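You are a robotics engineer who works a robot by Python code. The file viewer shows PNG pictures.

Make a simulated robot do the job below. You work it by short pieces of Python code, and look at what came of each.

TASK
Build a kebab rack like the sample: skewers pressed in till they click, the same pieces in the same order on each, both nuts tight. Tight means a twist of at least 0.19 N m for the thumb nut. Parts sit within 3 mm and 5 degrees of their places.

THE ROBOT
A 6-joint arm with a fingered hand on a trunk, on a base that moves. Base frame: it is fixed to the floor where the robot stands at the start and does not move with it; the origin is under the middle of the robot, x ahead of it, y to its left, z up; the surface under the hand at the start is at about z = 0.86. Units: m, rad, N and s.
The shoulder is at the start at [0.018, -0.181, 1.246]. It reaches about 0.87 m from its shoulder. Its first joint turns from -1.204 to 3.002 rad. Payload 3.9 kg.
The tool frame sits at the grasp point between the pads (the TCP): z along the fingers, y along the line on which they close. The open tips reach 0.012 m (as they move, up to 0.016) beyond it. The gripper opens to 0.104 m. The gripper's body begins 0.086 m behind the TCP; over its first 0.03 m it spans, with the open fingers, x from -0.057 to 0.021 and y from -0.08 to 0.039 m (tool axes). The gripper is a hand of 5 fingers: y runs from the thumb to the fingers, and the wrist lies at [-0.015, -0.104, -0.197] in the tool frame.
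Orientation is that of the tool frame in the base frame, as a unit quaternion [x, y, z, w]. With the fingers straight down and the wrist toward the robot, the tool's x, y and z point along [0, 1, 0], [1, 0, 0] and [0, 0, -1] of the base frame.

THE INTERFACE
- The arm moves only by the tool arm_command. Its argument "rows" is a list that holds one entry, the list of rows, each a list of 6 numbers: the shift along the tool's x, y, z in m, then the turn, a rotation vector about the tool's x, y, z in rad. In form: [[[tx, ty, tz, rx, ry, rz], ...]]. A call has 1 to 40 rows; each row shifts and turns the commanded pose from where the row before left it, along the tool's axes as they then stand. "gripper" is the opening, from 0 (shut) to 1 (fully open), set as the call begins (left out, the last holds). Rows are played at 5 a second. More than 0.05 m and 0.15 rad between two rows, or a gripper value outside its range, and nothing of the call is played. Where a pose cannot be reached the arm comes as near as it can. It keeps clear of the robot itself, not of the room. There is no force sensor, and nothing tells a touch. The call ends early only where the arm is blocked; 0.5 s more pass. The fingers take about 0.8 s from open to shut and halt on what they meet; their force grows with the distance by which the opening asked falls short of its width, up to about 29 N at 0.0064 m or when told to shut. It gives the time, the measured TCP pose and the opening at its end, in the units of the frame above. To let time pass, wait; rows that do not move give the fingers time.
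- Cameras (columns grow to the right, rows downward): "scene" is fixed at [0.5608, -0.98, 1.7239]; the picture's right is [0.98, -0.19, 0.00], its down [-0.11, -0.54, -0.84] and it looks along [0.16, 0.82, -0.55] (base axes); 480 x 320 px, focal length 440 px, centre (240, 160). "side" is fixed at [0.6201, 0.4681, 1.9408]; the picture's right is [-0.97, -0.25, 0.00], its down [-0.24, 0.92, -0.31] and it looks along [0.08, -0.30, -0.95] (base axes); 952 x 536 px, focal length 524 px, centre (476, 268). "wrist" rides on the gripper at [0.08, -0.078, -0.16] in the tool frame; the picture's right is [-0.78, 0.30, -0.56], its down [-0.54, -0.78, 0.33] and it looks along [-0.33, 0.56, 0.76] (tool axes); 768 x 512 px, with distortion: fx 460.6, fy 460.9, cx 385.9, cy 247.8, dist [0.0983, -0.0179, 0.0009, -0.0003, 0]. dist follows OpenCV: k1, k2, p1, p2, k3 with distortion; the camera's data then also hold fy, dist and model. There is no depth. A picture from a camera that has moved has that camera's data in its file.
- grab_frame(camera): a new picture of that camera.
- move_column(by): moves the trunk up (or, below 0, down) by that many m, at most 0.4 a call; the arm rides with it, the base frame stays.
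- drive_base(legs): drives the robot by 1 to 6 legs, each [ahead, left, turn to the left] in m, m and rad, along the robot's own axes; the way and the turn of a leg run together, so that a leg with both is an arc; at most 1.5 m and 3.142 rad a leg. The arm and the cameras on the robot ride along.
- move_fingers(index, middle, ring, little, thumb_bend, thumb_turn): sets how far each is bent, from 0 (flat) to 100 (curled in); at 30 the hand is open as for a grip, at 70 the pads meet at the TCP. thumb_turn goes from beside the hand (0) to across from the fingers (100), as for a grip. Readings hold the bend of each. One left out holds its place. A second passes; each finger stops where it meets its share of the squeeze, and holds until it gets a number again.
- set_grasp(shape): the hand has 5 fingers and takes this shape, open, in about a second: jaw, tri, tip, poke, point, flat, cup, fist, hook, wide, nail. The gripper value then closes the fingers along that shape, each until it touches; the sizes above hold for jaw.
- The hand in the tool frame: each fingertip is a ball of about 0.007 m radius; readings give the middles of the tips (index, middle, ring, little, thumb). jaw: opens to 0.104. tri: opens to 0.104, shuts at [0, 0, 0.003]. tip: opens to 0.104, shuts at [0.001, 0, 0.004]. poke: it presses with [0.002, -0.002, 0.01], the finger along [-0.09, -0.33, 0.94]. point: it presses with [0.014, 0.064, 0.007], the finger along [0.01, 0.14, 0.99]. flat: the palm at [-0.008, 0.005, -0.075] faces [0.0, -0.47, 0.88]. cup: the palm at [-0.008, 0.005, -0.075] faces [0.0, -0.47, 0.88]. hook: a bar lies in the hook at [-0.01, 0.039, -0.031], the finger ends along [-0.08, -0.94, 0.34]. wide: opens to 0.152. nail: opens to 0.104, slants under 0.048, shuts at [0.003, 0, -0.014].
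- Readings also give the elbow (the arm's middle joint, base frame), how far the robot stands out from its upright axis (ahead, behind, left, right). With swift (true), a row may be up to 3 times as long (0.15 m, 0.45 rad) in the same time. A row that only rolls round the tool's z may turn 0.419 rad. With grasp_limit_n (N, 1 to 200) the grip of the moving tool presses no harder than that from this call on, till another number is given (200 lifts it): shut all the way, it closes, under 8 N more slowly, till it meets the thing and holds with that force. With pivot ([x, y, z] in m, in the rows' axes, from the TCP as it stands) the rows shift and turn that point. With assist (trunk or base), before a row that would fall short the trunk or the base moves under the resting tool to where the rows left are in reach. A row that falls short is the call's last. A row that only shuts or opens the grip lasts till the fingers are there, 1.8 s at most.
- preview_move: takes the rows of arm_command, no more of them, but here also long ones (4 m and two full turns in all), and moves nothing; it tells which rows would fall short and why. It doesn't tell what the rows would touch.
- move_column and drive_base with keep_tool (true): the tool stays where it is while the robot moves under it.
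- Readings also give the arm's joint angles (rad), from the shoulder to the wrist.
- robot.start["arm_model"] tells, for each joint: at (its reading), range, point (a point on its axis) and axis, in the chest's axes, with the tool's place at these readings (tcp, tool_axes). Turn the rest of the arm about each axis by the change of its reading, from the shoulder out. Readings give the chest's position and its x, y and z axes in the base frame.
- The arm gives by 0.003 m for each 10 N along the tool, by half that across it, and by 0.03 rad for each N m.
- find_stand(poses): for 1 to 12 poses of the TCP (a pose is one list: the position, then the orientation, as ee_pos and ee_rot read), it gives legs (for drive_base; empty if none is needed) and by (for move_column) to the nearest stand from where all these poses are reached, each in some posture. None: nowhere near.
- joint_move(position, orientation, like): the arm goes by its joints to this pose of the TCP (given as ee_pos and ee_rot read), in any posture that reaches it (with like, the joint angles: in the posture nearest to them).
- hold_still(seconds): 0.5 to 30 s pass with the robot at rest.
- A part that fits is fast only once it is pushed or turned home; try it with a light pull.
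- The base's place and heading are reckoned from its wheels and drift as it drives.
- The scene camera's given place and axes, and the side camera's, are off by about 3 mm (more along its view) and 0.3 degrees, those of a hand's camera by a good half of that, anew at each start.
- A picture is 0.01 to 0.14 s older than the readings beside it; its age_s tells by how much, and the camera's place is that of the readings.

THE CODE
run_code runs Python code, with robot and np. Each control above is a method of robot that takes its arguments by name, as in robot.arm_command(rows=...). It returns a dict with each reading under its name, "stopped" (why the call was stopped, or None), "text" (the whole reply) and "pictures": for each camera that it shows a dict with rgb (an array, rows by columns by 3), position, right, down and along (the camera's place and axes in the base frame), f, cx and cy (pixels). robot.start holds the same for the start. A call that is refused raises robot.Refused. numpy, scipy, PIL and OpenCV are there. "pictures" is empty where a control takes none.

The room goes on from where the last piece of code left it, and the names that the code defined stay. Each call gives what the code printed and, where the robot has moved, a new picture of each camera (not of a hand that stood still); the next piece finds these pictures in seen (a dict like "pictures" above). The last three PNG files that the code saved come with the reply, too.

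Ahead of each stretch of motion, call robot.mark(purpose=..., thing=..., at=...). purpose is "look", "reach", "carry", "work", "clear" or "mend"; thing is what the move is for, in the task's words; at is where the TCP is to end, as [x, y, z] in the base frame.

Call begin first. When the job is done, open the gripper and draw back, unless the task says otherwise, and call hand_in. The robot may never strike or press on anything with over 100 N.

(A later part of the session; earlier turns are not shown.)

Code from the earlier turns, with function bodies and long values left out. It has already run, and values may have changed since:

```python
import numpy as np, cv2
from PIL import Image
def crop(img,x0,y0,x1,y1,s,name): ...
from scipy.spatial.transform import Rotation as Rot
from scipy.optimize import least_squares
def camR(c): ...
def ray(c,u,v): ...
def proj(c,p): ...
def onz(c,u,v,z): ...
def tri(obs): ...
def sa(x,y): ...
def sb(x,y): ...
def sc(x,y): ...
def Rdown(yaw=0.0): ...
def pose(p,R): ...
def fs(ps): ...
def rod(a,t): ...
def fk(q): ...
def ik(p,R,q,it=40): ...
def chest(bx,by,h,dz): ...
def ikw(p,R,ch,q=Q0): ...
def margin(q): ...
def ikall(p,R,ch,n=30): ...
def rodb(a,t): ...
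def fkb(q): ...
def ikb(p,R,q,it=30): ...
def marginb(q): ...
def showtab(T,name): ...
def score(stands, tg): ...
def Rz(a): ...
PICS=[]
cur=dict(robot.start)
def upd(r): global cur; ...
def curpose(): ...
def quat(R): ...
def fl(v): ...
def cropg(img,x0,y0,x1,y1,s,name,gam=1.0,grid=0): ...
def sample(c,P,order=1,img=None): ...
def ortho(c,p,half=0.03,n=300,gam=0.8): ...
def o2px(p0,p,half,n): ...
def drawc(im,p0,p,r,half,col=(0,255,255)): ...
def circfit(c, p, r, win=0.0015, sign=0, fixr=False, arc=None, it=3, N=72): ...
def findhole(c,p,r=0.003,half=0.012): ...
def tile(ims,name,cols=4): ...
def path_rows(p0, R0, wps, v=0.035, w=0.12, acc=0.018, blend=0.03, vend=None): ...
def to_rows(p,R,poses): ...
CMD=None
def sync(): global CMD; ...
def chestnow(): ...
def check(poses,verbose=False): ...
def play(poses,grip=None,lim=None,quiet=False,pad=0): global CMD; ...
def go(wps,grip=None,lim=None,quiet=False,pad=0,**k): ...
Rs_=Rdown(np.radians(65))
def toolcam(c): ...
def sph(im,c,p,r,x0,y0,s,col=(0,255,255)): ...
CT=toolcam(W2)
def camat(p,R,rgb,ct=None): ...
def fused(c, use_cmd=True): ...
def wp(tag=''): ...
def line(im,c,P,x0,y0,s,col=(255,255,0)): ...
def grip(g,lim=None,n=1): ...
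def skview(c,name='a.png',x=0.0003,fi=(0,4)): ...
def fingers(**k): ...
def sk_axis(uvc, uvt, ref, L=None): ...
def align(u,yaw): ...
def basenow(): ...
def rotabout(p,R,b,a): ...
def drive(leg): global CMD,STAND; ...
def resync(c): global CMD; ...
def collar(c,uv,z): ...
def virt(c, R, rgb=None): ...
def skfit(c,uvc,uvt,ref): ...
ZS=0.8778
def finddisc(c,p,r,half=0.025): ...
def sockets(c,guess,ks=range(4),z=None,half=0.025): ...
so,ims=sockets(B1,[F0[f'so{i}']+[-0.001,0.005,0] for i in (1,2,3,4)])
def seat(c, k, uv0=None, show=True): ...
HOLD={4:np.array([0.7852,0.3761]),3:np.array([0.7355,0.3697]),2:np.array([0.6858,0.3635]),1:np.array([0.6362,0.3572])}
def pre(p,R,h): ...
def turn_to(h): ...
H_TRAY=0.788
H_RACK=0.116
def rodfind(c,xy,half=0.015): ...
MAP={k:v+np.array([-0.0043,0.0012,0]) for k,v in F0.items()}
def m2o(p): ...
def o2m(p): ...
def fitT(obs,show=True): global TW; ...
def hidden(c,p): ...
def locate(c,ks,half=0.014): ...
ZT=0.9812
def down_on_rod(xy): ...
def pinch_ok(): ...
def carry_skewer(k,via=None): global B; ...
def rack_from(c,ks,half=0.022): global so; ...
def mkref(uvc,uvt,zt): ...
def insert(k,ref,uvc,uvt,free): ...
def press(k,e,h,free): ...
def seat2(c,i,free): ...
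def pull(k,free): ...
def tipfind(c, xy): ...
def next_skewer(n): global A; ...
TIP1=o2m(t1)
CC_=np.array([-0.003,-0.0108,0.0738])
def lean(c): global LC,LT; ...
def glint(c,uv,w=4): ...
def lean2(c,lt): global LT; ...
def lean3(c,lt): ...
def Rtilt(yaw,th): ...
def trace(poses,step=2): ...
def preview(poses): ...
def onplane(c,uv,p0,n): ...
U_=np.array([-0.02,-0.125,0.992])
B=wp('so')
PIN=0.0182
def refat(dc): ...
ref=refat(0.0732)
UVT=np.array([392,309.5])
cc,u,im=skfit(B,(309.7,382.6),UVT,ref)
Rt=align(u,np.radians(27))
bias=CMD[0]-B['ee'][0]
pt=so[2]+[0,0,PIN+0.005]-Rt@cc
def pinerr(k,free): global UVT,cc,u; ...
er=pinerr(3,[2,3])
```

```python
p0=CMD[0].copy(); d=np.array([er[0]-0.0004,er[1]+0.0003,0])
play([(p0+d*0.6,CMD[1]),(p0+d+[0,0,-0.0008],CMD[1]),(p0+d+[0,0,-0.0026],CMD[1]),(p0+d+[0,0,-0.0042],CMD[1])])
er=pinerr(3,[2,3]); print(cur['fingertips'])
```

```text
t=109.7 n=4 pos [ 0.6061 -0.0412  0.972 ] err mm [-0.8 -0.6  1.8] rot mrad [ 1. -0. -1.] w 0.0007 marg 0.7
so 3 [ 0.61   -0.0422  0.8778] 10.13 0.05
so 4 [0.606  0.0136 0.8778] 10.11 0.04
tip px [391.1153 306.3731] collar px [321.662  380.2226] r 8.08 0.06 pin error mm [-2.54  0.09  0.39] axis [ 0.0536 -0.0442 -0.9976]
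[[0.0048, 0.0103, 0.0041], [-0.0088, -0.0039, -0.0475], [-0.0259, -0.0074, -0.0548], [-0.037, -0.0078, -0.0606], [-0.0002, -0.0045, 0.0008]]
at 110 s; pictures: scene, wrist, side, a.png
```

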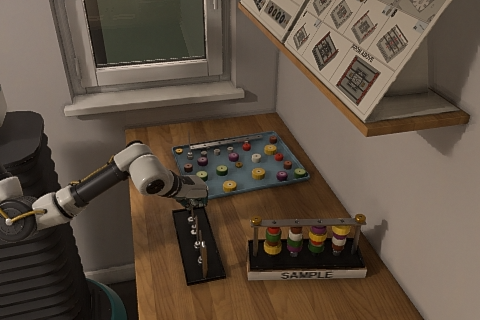

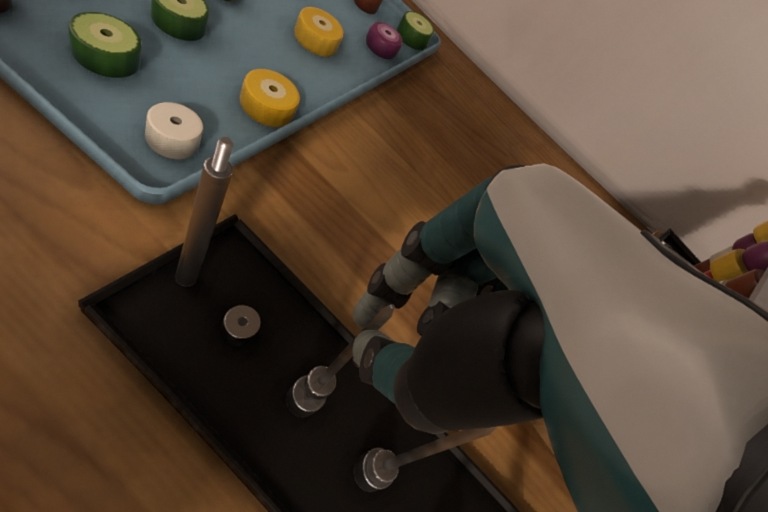

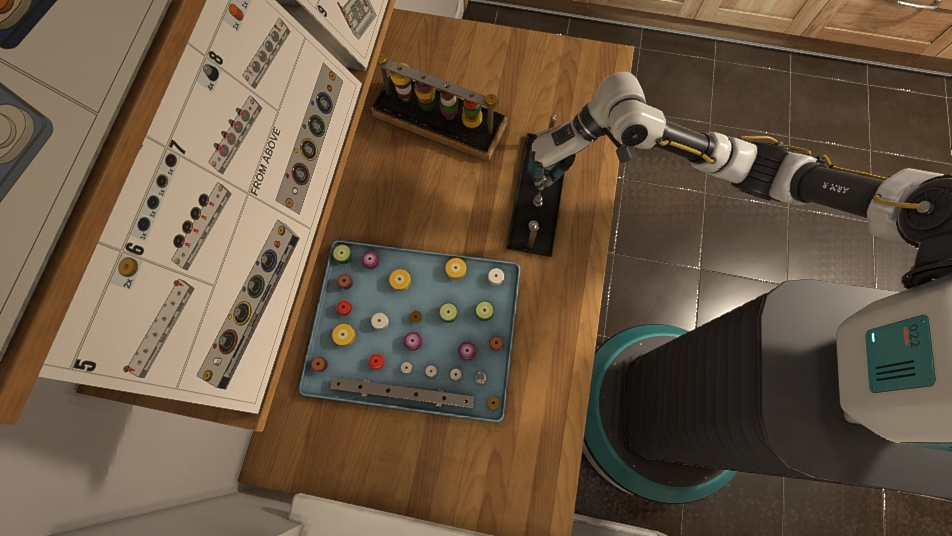

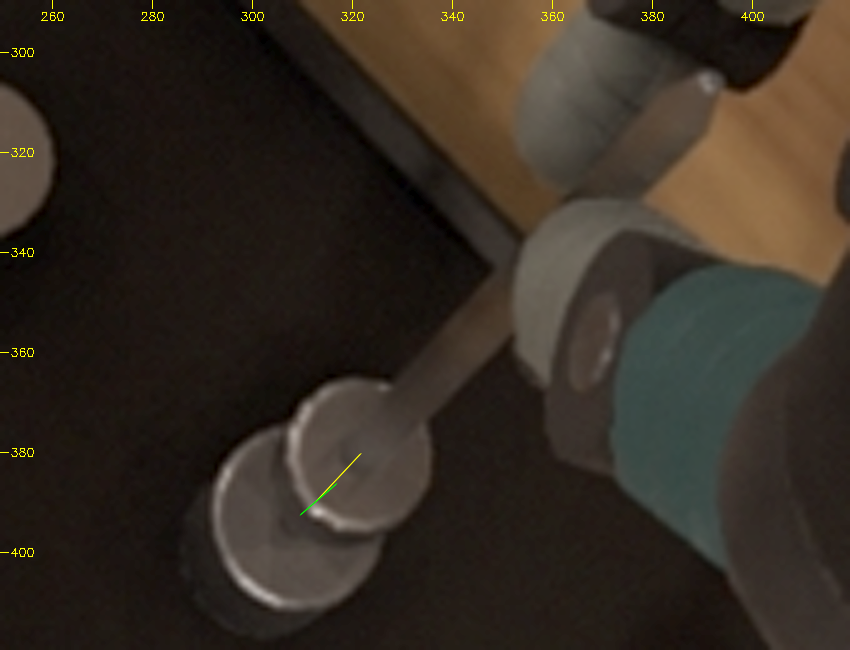

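```python
PIN=0.0205
go([(CMD[0]+[0.0005,-0.0005,0.0072],CMD[1])],v=0.003,acc=0.002,pad=2); er=pinerr(3,[2,3]); print(cur['fingertips'])
```

```text
t=111.0 n=6 pos [ 0.6077 -0.0422  0.9758] err mm [ 0.3 -1.1 -1.6] rot mrad [-2.  8. -1.] w 0.0008 marg 0.7
so 3 [ 0.6107 -0.0412  0.8778] 10.16 0.06
so 4 [0.6068 0.0147 0.8778] 10.16 0.05
tip px [390.5633 307.3529] collar px [317.6961 380.5519] r 8.0 0.07 pin error mm [-0.47 -0.14 -1.92] axis [ 0.0377 -0.0295 -0.9989]
[[0.0048, 0.0103, 0.0041], [-0.0088, -0.0039, -0.0475], [-0.0259, -0.0074, -0.0548], [-0.037, -0.0078, -0.0606], [-0.0008, -0.0033, 0.001]]
at 111 s; pictures: scene, wrist, side, a.png
```

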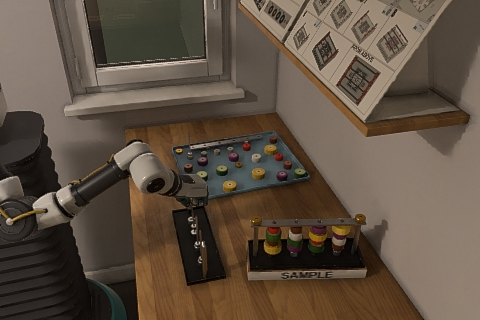

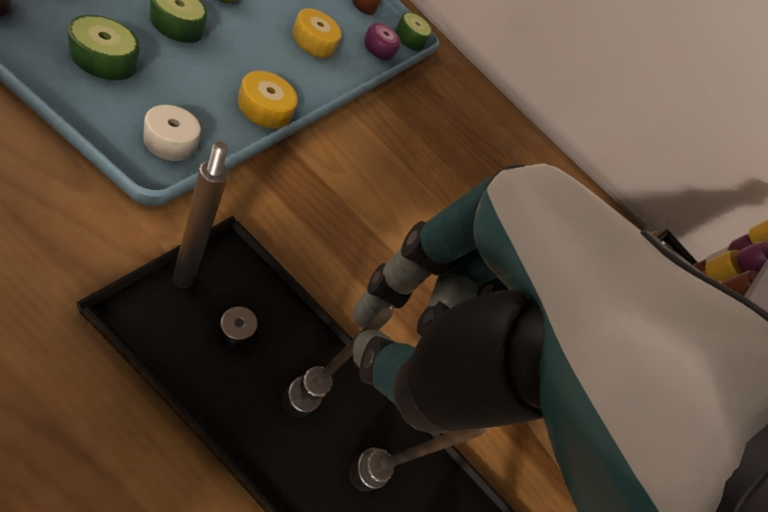

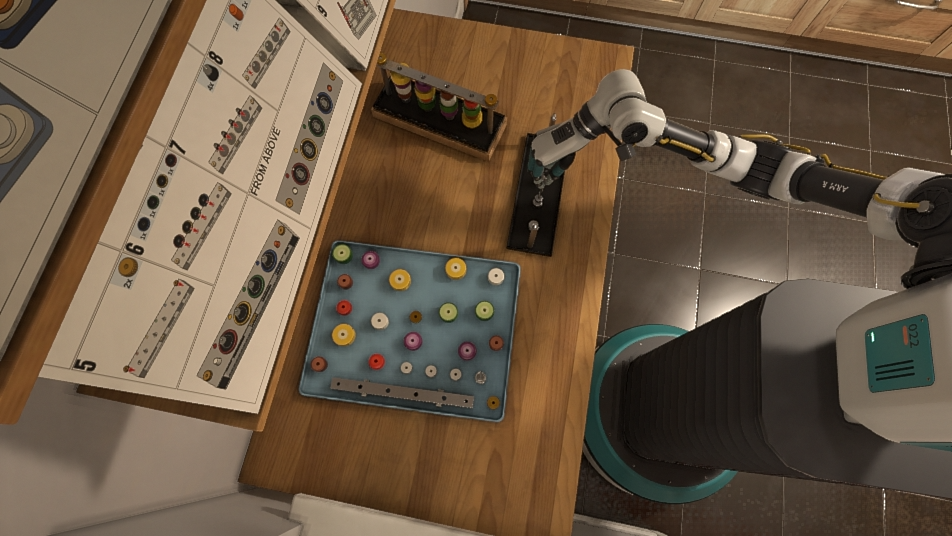

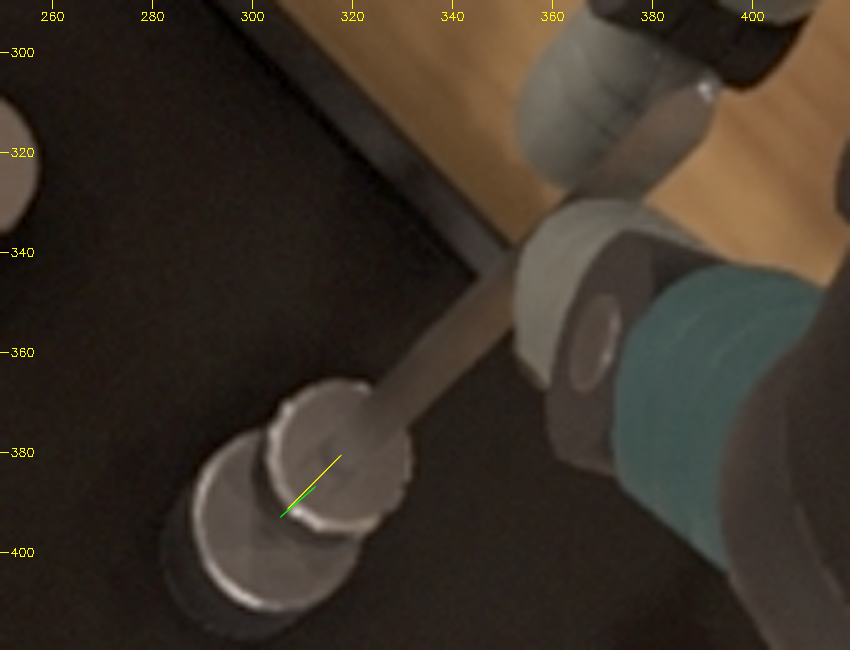

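```python
cs=[fused(c_) for t,c_ in PICS[-6:]]
gr=[cv2.cvtColor(c_['rgb'],cv2.COLOR_RGB2GRAY) for c_ in cs]
def lm(c):
    o={}
    for k in ['w1','y2','g3','g2','y1']:
        if not hidden(c,m2o(MAP[k])):
            p,rr,e=findhole(c,m2o(MAP[k]),0.0034,0.008)
            if e<0.15:o[k]=proj(c,p)
    for i in (2,3):
        p,rr,e=circfit(c,so[i],0.0102,0.0015,-1); o[f'so{i+1}']=proj(c,p)
    return o
L0=lm(cs[1]); X={k:onz(cs[1],*uv,MAP[k][2] if k[:2]!='so' else ZS) for k,uv in L0.items()}
for c_ in cs:
    o=lm(c_); ks=[k for k in o if k in X]; p,R=c_['ee']
    def f(x):
        cam=camat(p+x[:3]/1000,Rot.from_rotvec(x[3:]/1000).as_matrix()@R,None)
        return np.r_[np.concatenate([proj(cam,X[k])-o[k] for k in ks])/0.15,x[3:]/0.7]
    s=least_squares(f,np.zeros(6)); print(len(ks),'true',np.round((p+s.x[:3]/1000)*1000,1),'cmd',np.round(c_['raw']['cmd'][0]*1000,1),'drot',np.round(s.x[3:],1),round(np.abs(s.fun).max(),1))
    cam=camat(p+s.x[:3]/1000,Rot.from_rotvec(s.x[3:]/1000).as_matrix()@R,c_['rgb']); c_['true']=cam
tile([ortho(c_['true'],X['so3'],0.022,330,0.6) for c_ in cs[1:]],'a.png',5)
sc_=robot.grab_frame(camera='scene')['pictures']['scene']; cropg(sc_['rgb'],183,205,208,245,20,'b.png',0.6,5);
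```

```text
4 true [611.7 -43.1 996.1] cmd [611.3 -42.8 997.6] drot [-0.2  0.2  0.2] 0.4
6 true [611.7 -43.6 977.3] cmd [611.6 -43.6 978. ] drot [-0. -0. -0.] 0.0
6 true [609.7 -41.5 975.7] cmd [609.9 -41.3 975.7] drot [0.1 0.7 0.3] 1.2
5 true [608.7 -41.  974.8] cmd [608.8 -41.1 974.4] drot [0.  0.1 0.9] 1.3
5 true [607.  -40.1 972.3] cmd [606.9 -40.6 970.2] drot [-0.4 -0.1  1.1] 1.5
6 true [607.7 -41.3 975.8] cmd [607.4 -41.1 977.4] drot [-0.5  0.7  1.1] 1.6
at 111 s; pictures: a.png, b.png
```

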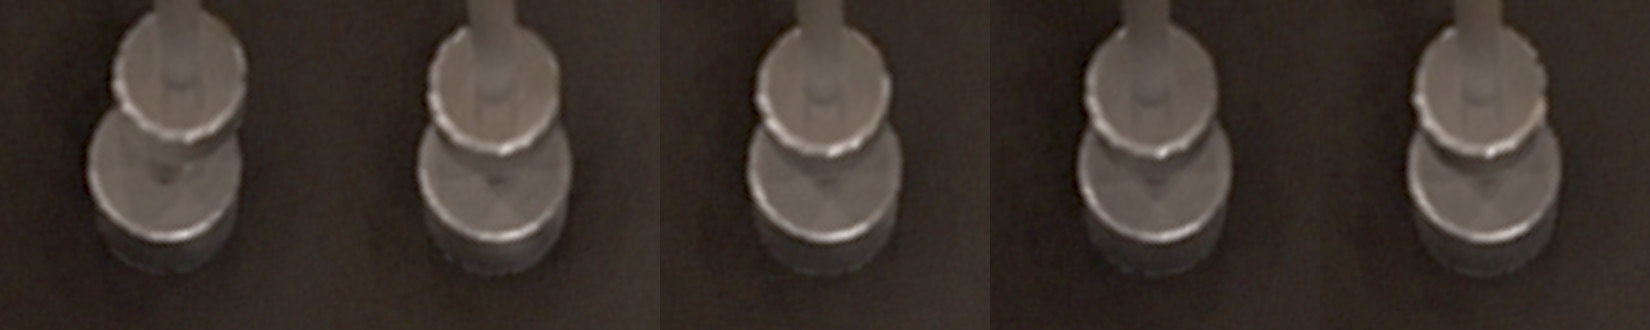

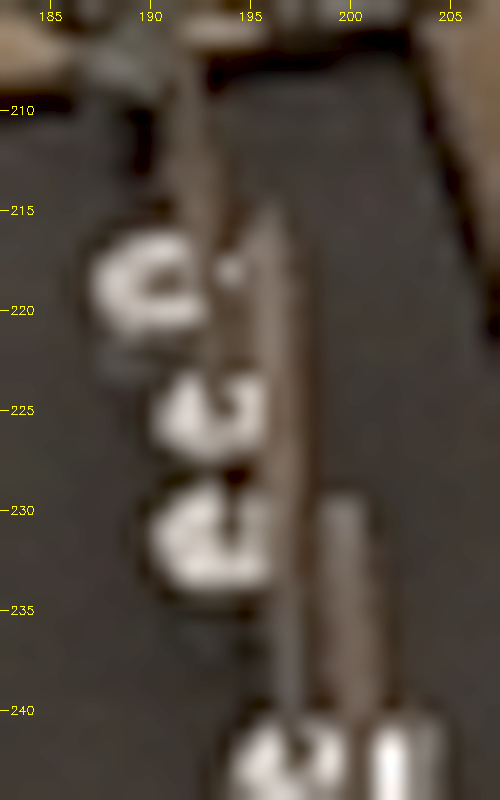

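```python
import time
er=pinerr(3,[2,3])
Image.fromarray(PICS[-1][1]['rgb']).save('w.png')
print(cur['fingertips'], CMD)
```

```text
so 3 [ 0.6107 -0.0412  0.8778] 10.16 0.06
so 4 [0.6068 0.0147 0.8778] 10.16 0.04
tip px [390.5727 307.3897] collar px [317.6862 380.5577] r 8.0 0.06 pin error mm [-0.47 -0.14 -1.92] axis [ 0.0378 -0.0293 -0.9989]
[[0.0048, 0.0103, 0.0041], [-0.0088, -0.0039, -0.0475], [-0.0259, -0.0074, -0.0548], [-0.037, -0.0078, -0.0606], [-0.0008, -0.0033, 0.001]] (array([ 0.6074, -0.0411,  0.9774]), array([[-0.4561,  0.8896,  0.0253],
       [ 0.874 ,  0.4424,  0.2009],
       [ 0.1675,  0.1138, -0.9793]]))
at 111 s; pictures: a.png, w.png
```

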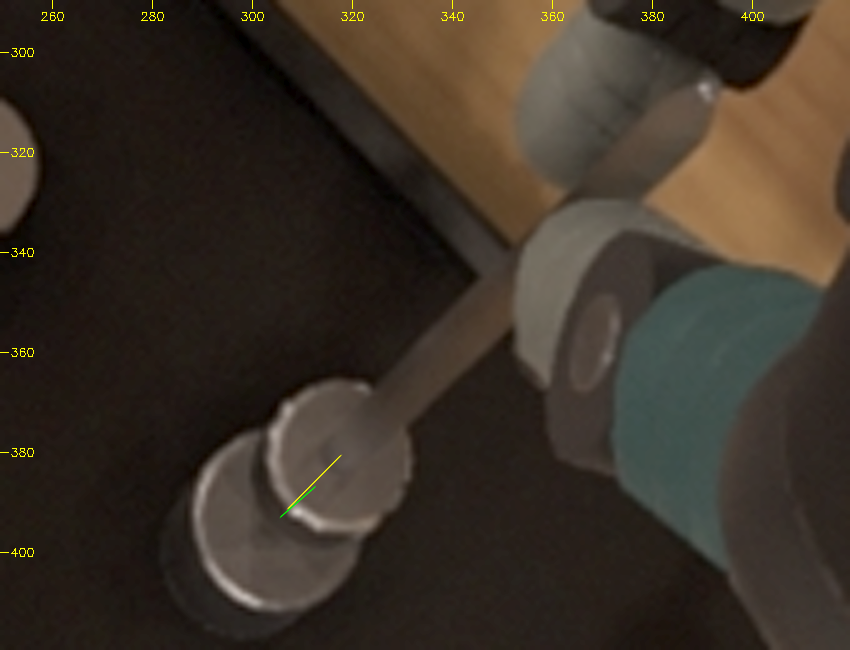

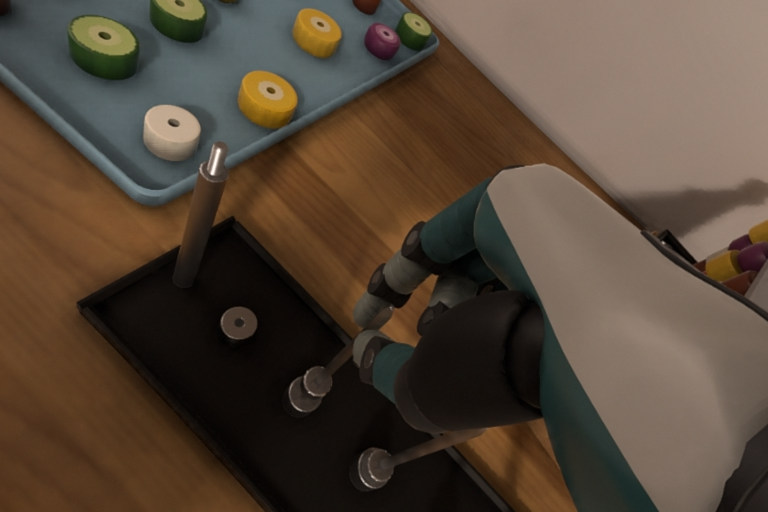

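```python
p0=CMD[0].copy(); p1=p0+[-0.0010,0.0002,0.0002]
robot.mark(purpose='carry',thing='skewer',at=fl(p1-[0,0,0.006]))
play([(p1,CMD[1]),(p1-[0,0,0.003],CMD[1]),(p1-[0,0,0.0062],CMD[1])])
er=pinerr(3,[2,3]); print(cur['fingertips'])
```

```text
t=112.0 n=3 pos [ 0.6067 -0.0417  0.9711] err mm [ 0.3 -0.8 -0.3] rot mrad [-1.  6. -2.] w 0.0008 marg 0.7
so 3 [ 0.6112 -0.0415  0.8778] 10.14 0.07
so 4 [0.6072 0.0144 0.8778] 10.15 0.03
tip px [390.2081 307.1439] collar px [318.7309 380.9235] r 8.05 0.06 pin error mm [ 0.01 -0.04  3.08] axis [ 0.0433 -0.0362 -0.9984]
[[0.0048, 0.0103, 0.0041], [-0.0088, -0.0039, -0.0475], [-0.0259, -0.0074, -0.0548], [-0.037, -0.0078, -0.0606], [-0.0008, -0.0033, 0.001]]
at 112 s; pictures: scene, wrist, side, a.png
```

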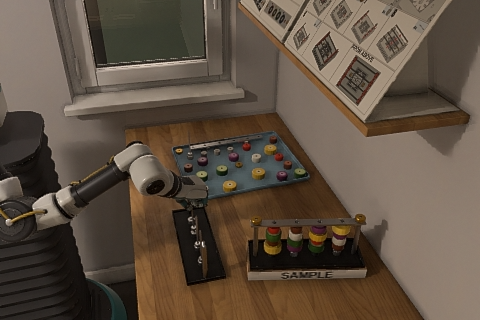

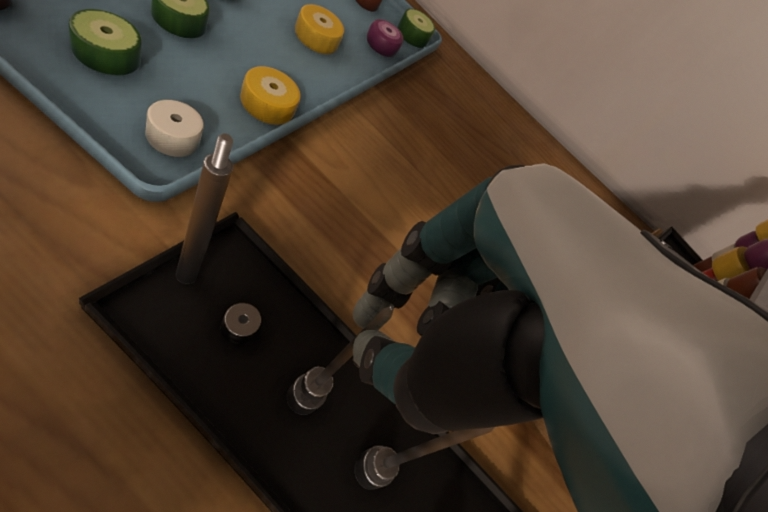

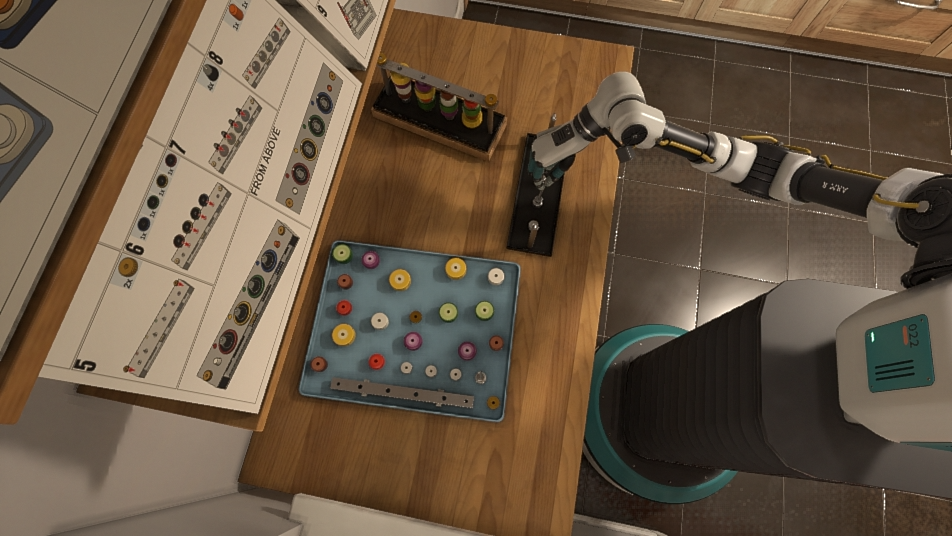

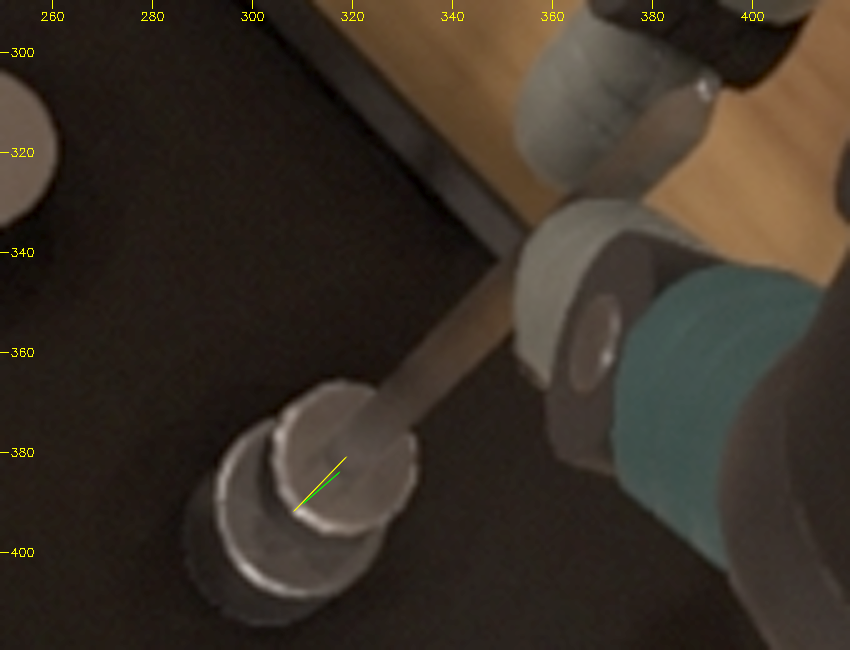

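```python
p0=CMD[0].copy(); p1=p0+[0.0022,-0.0018,-0.0015]; p1b=p0+[0.0040,-0.0032,-0.004]; p2=np.r_[p1b[:2],p0[2]-0.0093-0.005]
robot.mark(purpose='work',thing='skewer',at=fl(p2))
go([(p1,CMD[1]),(p1b,CMD[1]),(p2,CMD[1])],v=0.004,acc=0.002,blend=0.002); print(cur['fingertips'])
c=wp('pressed'); print(seat2(c,2,[2,3]))
```

```text
t=113.5 n=6 pos [ 0.6097 -0.0445  0.9601] err mm [-0.7 -0.4  3. ] rot mrad [ 2.  2. -0.] w 0.0004 marg 0.71
[[0.0048, 0.0103, 0.0041], [-0.0088, -0.0039, -0.0475], [-0.0259, -0.0074, -0.0548], [-0.037, -0.0078, -0.0606], [0.0001, -0.0037, 0.0001]]
so 3 [ 0.6107 -0.0416  0.8778] 10.18 0.08
so 4 [0.6067 0.0143 0.8778] 10.14 0.04
collar over rim mm 7.9 side off [-0.   -0.08] tool z 0.9601 cmd 0.9571
(np.float64(0.007901506349960896), np.float64(7.801960332981822e-05))
at 114 s; pictures: scene, wrist, side, b.png
```

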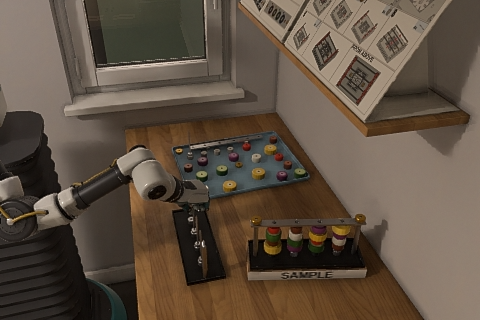

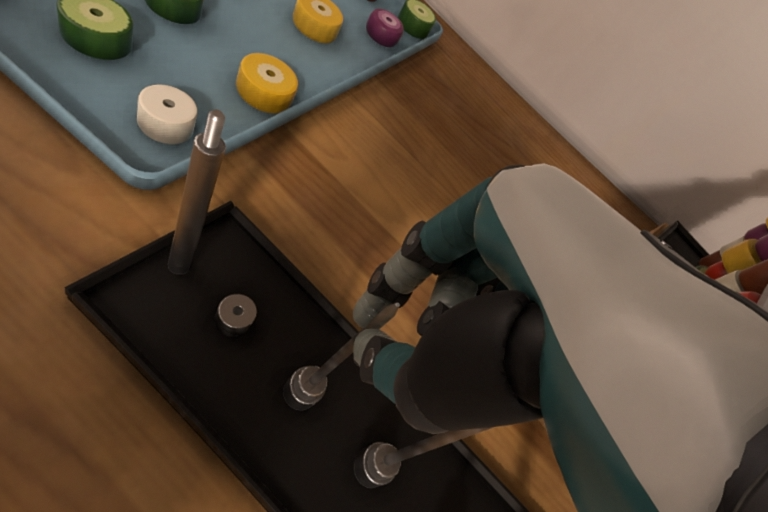

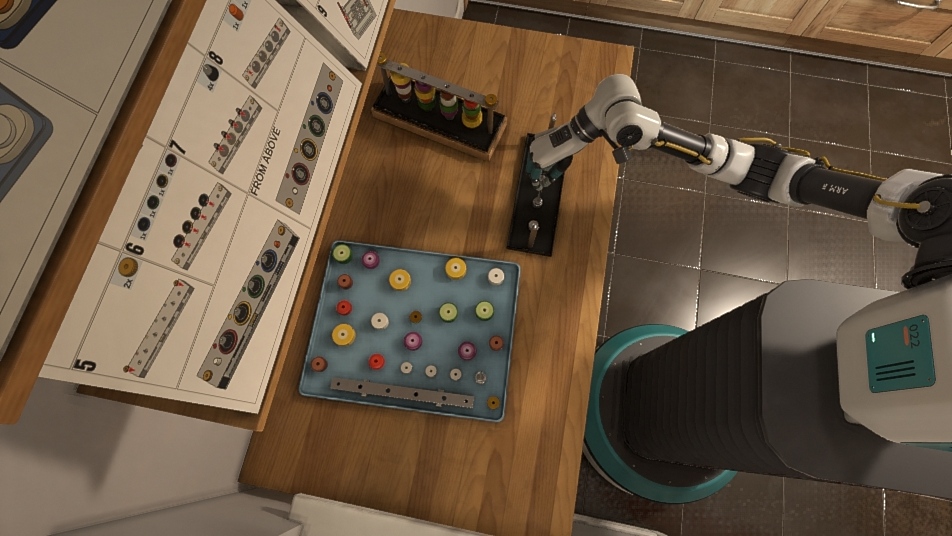

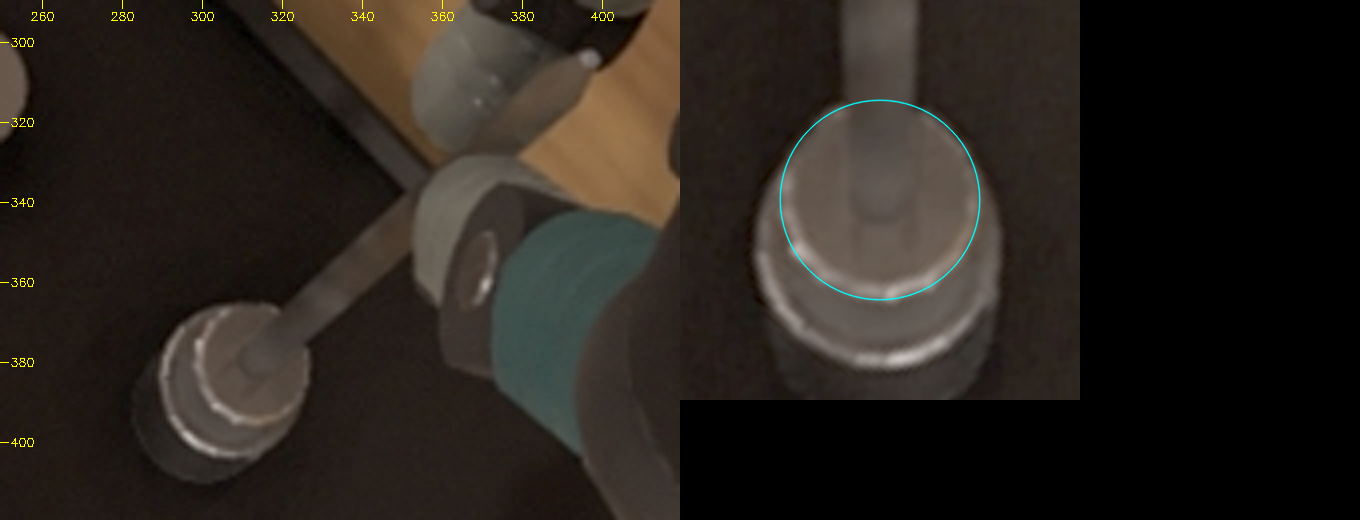

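```python
robot.mark(purpose='work',thing='skewer',at=fl(CMD[0]+[0,0,0.0105]))
print(pull(3,[2,3])); print(cur['fingertips']); print(TIP1, HOLD[1], Rs_, U_, CC_, H_TRAY, H_RACK)
```

```text
t=114.7 n=4 pos [ 0.6095 -0.044   0.9634] err mm [-0.9  0.1 -4.2] rot mrad [-1.  6. -2.] w 0.0012 marg 0.71
so 3 [ 0.6101 -0.0416  0.8778] 10.18 0.08
so 4 [0.6062 0.0144 0.8778] 10.14 0.04
collar over rim mm 8.2 side off [-0.   -0.08] tool z 0.9653 cmd 0.9676
True
[[0.0048, 0.0103, 0.0041], [-0.0088, -0.0039, -0.0475], [-0.0259, -0.0074, -0.0548], [-0.037, -0.0078, -0.0606], [-0.0011, -0.0037, 0.0013]]
[0.636  0.3587 0.9812] [0.6362 0.3572] [[-0.9063  0.4226  0.    ]
 [ 0.4226  0.9063  0.    ]
 [ 0.      0.     -1.    ]] [-0.02  -0.125  0.992] [-0.003  -0.0108  0.0738] 0.788 0.116
at 115 s; pictures: scene, wrist, side, b.png
```

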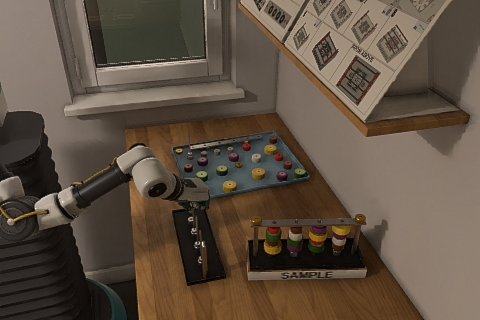

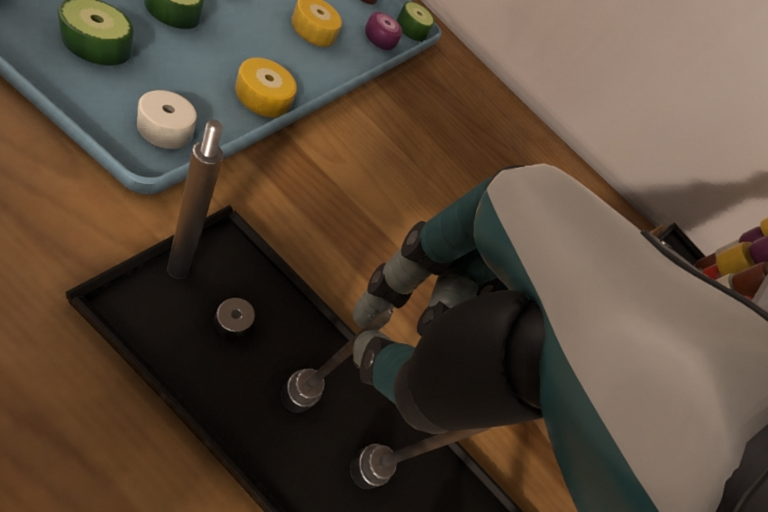

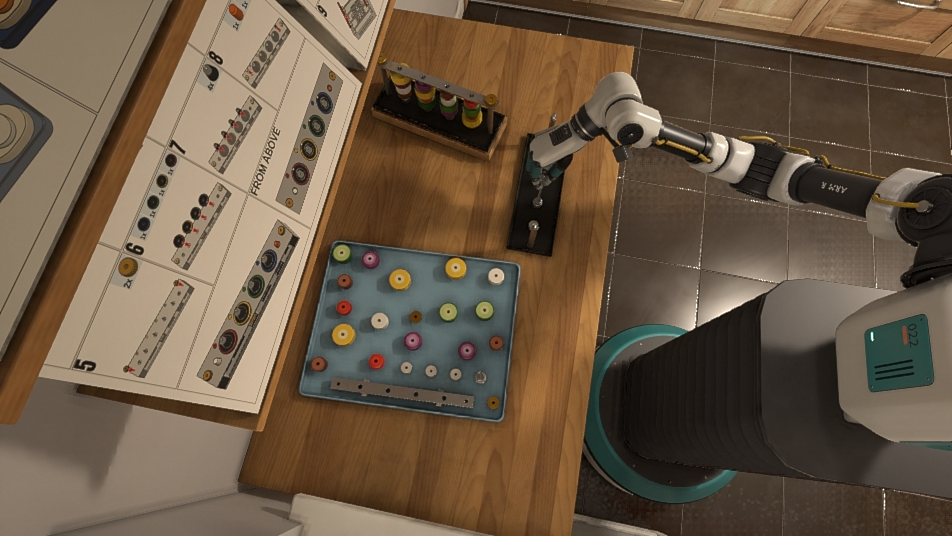

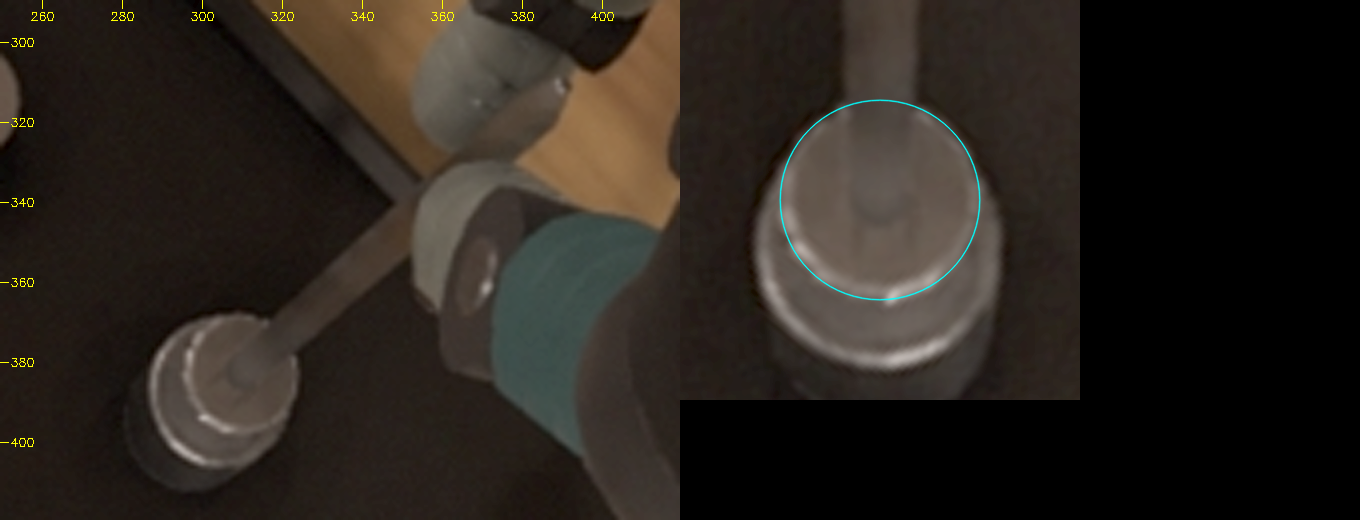

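```python
robot.mark(purpose='clear',thing='skewer',at=fl(CMD[0]+[0,0,0.04])); grip(0.13)
tgt=m2o(np.r_[HOLD[1],1.012]); p_,R_=pre(tgt,Rs_,H_TRAY)
robot.mark(purpose='reach',thing='skewer',at=fl(np.r_[tgt[:2],0.96]))
go([(np.r_[CMD[0][:2],1.012],CMD[1]),(p_,R_)],v=0.03,acc=0.012,blend=0.012)
turn_to(H_TRAY); A=resync(wp('sk_a'))
locate(A,['h0','h1','h2','h3','p2','p3','w2','r2','b2'])
hx=m2o(np.r_[HOLD[1],0])[:2]; t1=m2o(TIP1); print(hx,t1,proj(A,t1),proj(A,np.r_[hx,0.886]))
im=cropg(A['rgb'],200,290,440,430,4,None,0.7,20); line(im,A,[np.r_[hx,0.886],t1],200,290,4); Image.fromarray(im).save('c.png')
print(cur['fingertips'])
```

```text
t 115.8 w 0.012 [65.0, 93.0, 95.0, 96.0, 66.0, 100.0] [0.0019, 0.0126, 0.0041] [-0.0088, -0.0039, -0.0475] [0.0, -0.0125, 0.003] err [-0.7  0.2 -1.5]
t=117.3 n=5 pos [ 0.5809 -0.0366  1.0097] err mm [-0.3 -2.  -2.3] rot mrad [-4.  0.  1.] w 0.012 marg 0.45
t 119.7 base [0.0475 0.2328 0.79  ] pos [0.6317 0.3619 1.0117] err [-2.7  4.1 -0.3] rot [-4. -1.  5.]
TW [ 0.9 -0.7  5.6] {'h0': [0.3, -0.1], 'p3': [-0.1, -0.1], 'w2': [-0.1, 0.2]}
[0.6364 0.3597] [0.6362 0.3612 0.9812] [351.1687 348.1547] [274.3416 376.4244]
[[0.0006, 0.0141, 0.0041], [-0.0088, -0.0039, -0.0475], [-0.0259, -0.0074, -0.0548], [-0.037, -0.0078, -0.0606], [-0.001, -0.0139, 0.0028]]
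at 120 s; pictures: scene, wrist, side, c.png
```

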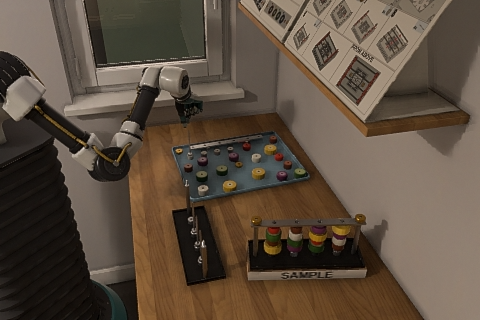

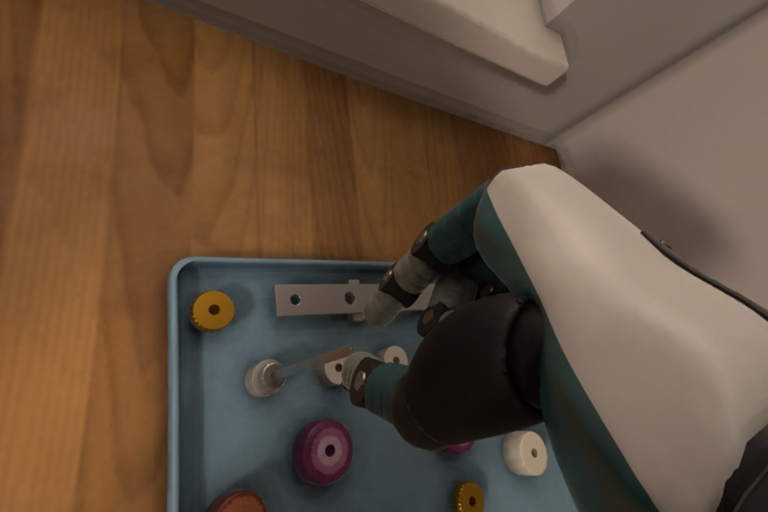

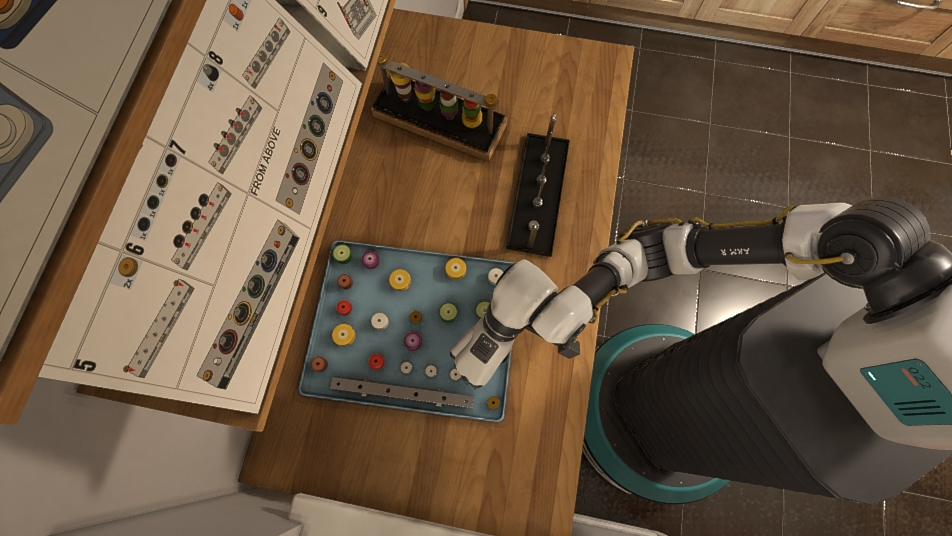

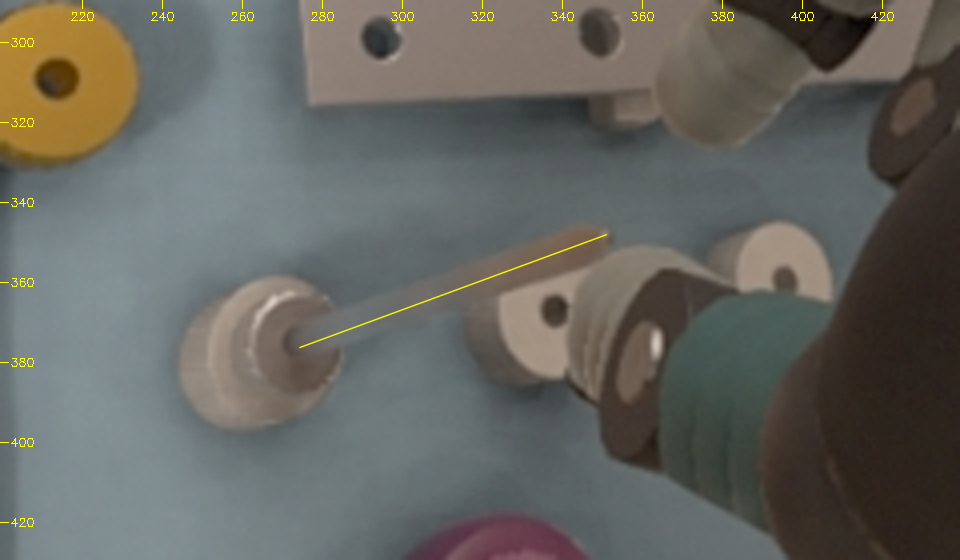

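```python
t=onz(A,351.5,349.0,ZT); pc,rr,e=circfit(A,np.r_[hx,0.886],0.008,0.0015,0); print(t,t1,pc,rr,e)
A=down_on_rod(0.77*(0.5*t[:2]+0.5*t1[:2])+0.23*pc[:2])
```

```text
[0.6364 0.3609 0.9812] [0.6362 0.3612 0.9812] [0.6365 0.3602 0.886 ] 0.007134821632509326 0.08829131903654924
t=121.1 n=5 pos [0.637  0.3608 0.9599] err mm [-0.4  0.4 -0.6] rot mrad [-4. -1.  2.] w 0.012 marg 0.46
[[0.0006, 0.0141, 0.0041], [-0.0088, -0.0039, -0.0475], [-0.0259, -0.0074, -0.0548], [-0.037, -0.0078, -0.0606], [-0.001, -0.0139, 0.0028]]
at 121 s; pictures: scene, wrist, side, a.png
```

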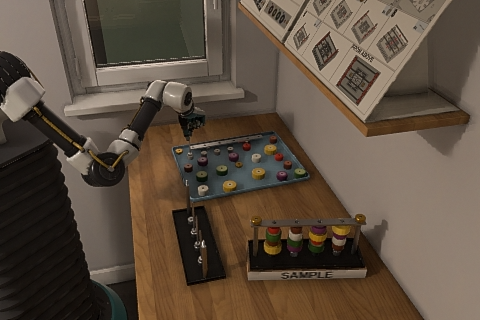

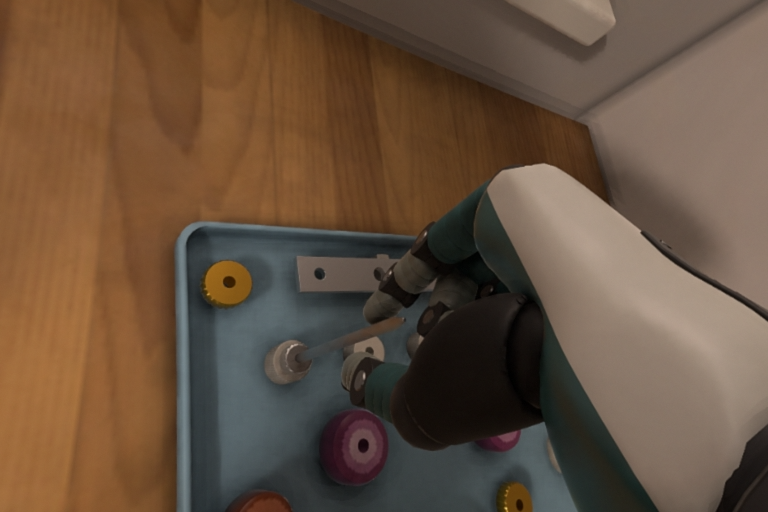

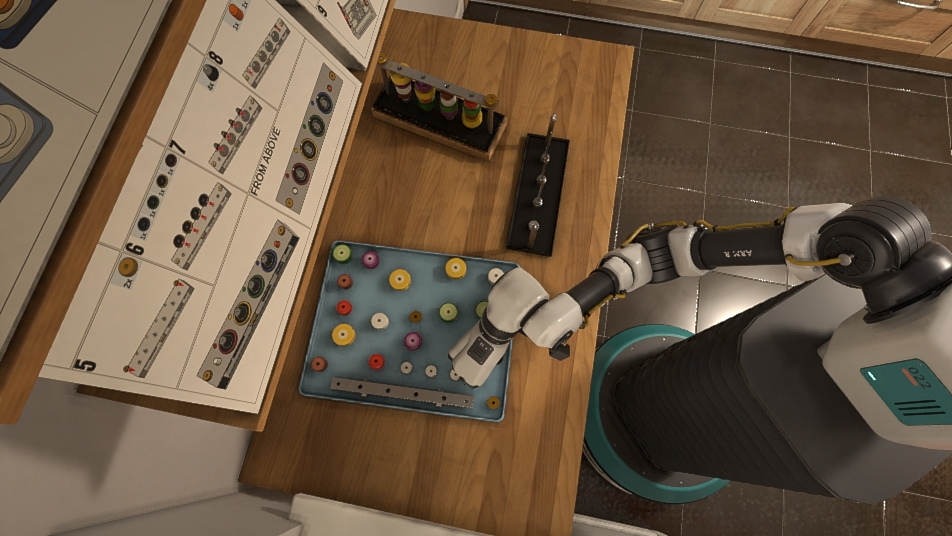

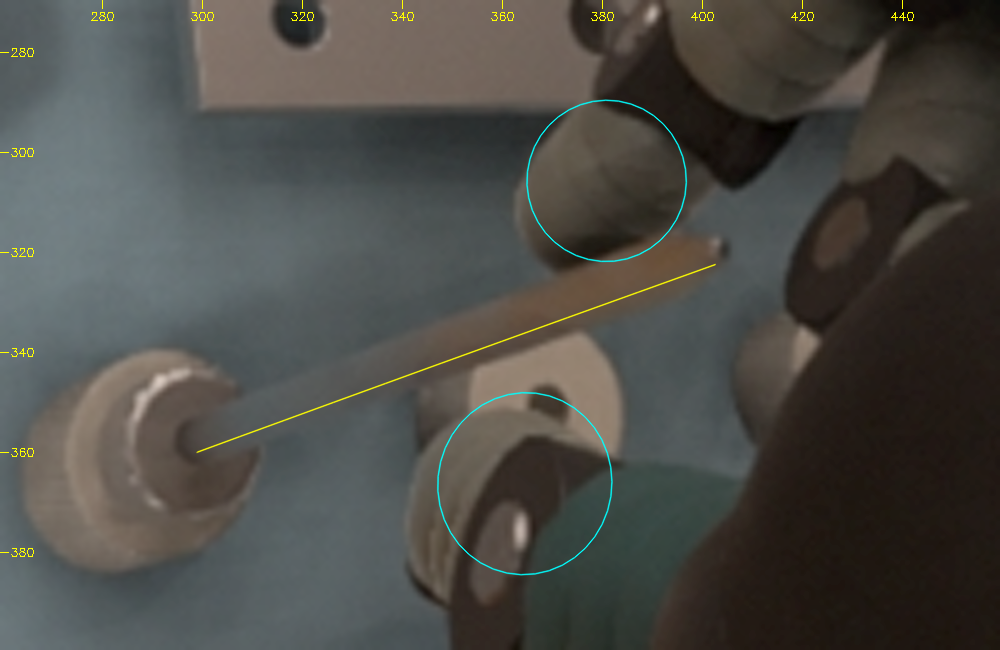

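```python
print([(i,t) for i,(t,c) in enumerate(PICS)])
ims=[]
for i,(t,c) in enumerate(PICS):
    if t=='rod':
        im=cropg(c['rgb'],270,290,420,390,4,None,0.8,20); line(im,CT,[[0.0012,-0.0005,z] for z in np.linspace(-0.02,0.075,10)],270,290,4); cv2.putText(im,str(i),(20,380),0,0.8,(0,255,0),2); ims.append(im)
        print(i,c['ft'][0],c['ft'][4], PICS[i+1][0] if i+1<len(PICS) else None, PICS[i+1][1]['ft'][0::4] if i+1<len(PICS) else None)
tile(ims,'a.png',2)
```

```text
[(0, 'start'), (1, 'p1'), (2, 'sk_a'), (3, 'sk_b'), (4, 'sk_c'), (5, 'sk_d'), (6, 'sk_e'), (7, 'sk_f'), (8, 'sk_g'), (9, 'sk_h'), (10, 'sk_i'), (11, 'so1_a'), (12, 'so1_b'), (13, 'so1_c'), (14, 'so1_d'), (15, 'so1_e'), (16, 'so1_f'), (17, 'sk3_a'), (18, 'rod'), (19, 'rod_ref'), (20, 'so'), (21, 'so_b'), (22, 'pressed'), (23, 'pulled'), (24, 'sk_a'), (25, 'rod'), (26, 'rod_ref'), (27, 'so'), (28, 'so_b'), (29, 'so_b'), (30, 'so_b'), (31, 'pressed'), (32, 'm'), (33, 'm'), (34, 'm'), (35, 'm'), (36, 'm'), (37, 'm'), (38, 'm'), (39, 'm'), (40, 'm'), (41, 'm'), (42, 'm'), (43, 'm'), (44, 'm'), (45, 'm'), (46, 'm'), (47, 'm'), (48, 'm'), (49, 'm'), (50, 'm'), (51, 'low'), (52, 'low'), (53, 'low'), (54, 'low'), (55, 'so'), (56, 'so_b'), (57, 'so_b'), (58, 'so_b'), (59, 'so_b'), (60, 'so_b'), (61, 'so_b'), (62, 'so_b'), (63, 'pressed'), (64, 'pulled'), (65, 'sk_a'), (66, 'rod')]
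18 [0.0016, 0.0139, 0.0031] [0.0002, -0.0149, 0.0034] rod_ref [[0.0022, 0.0095, 0.0031], [-0.0005, -0.0062, 0.0027]]
25 [0.0012, 0.014, 0.0042] [0.0004, -0.0149, 0.0035] rod_ref [[0.004, 0.0088, 0.0044], [0.0003, -0.0077, 0.0031]]
66 [0.0006, 0.0141, 0.0041] [-0.001, -0.0139, 0.0028] None None
at 121 s; pictures: a.png
```

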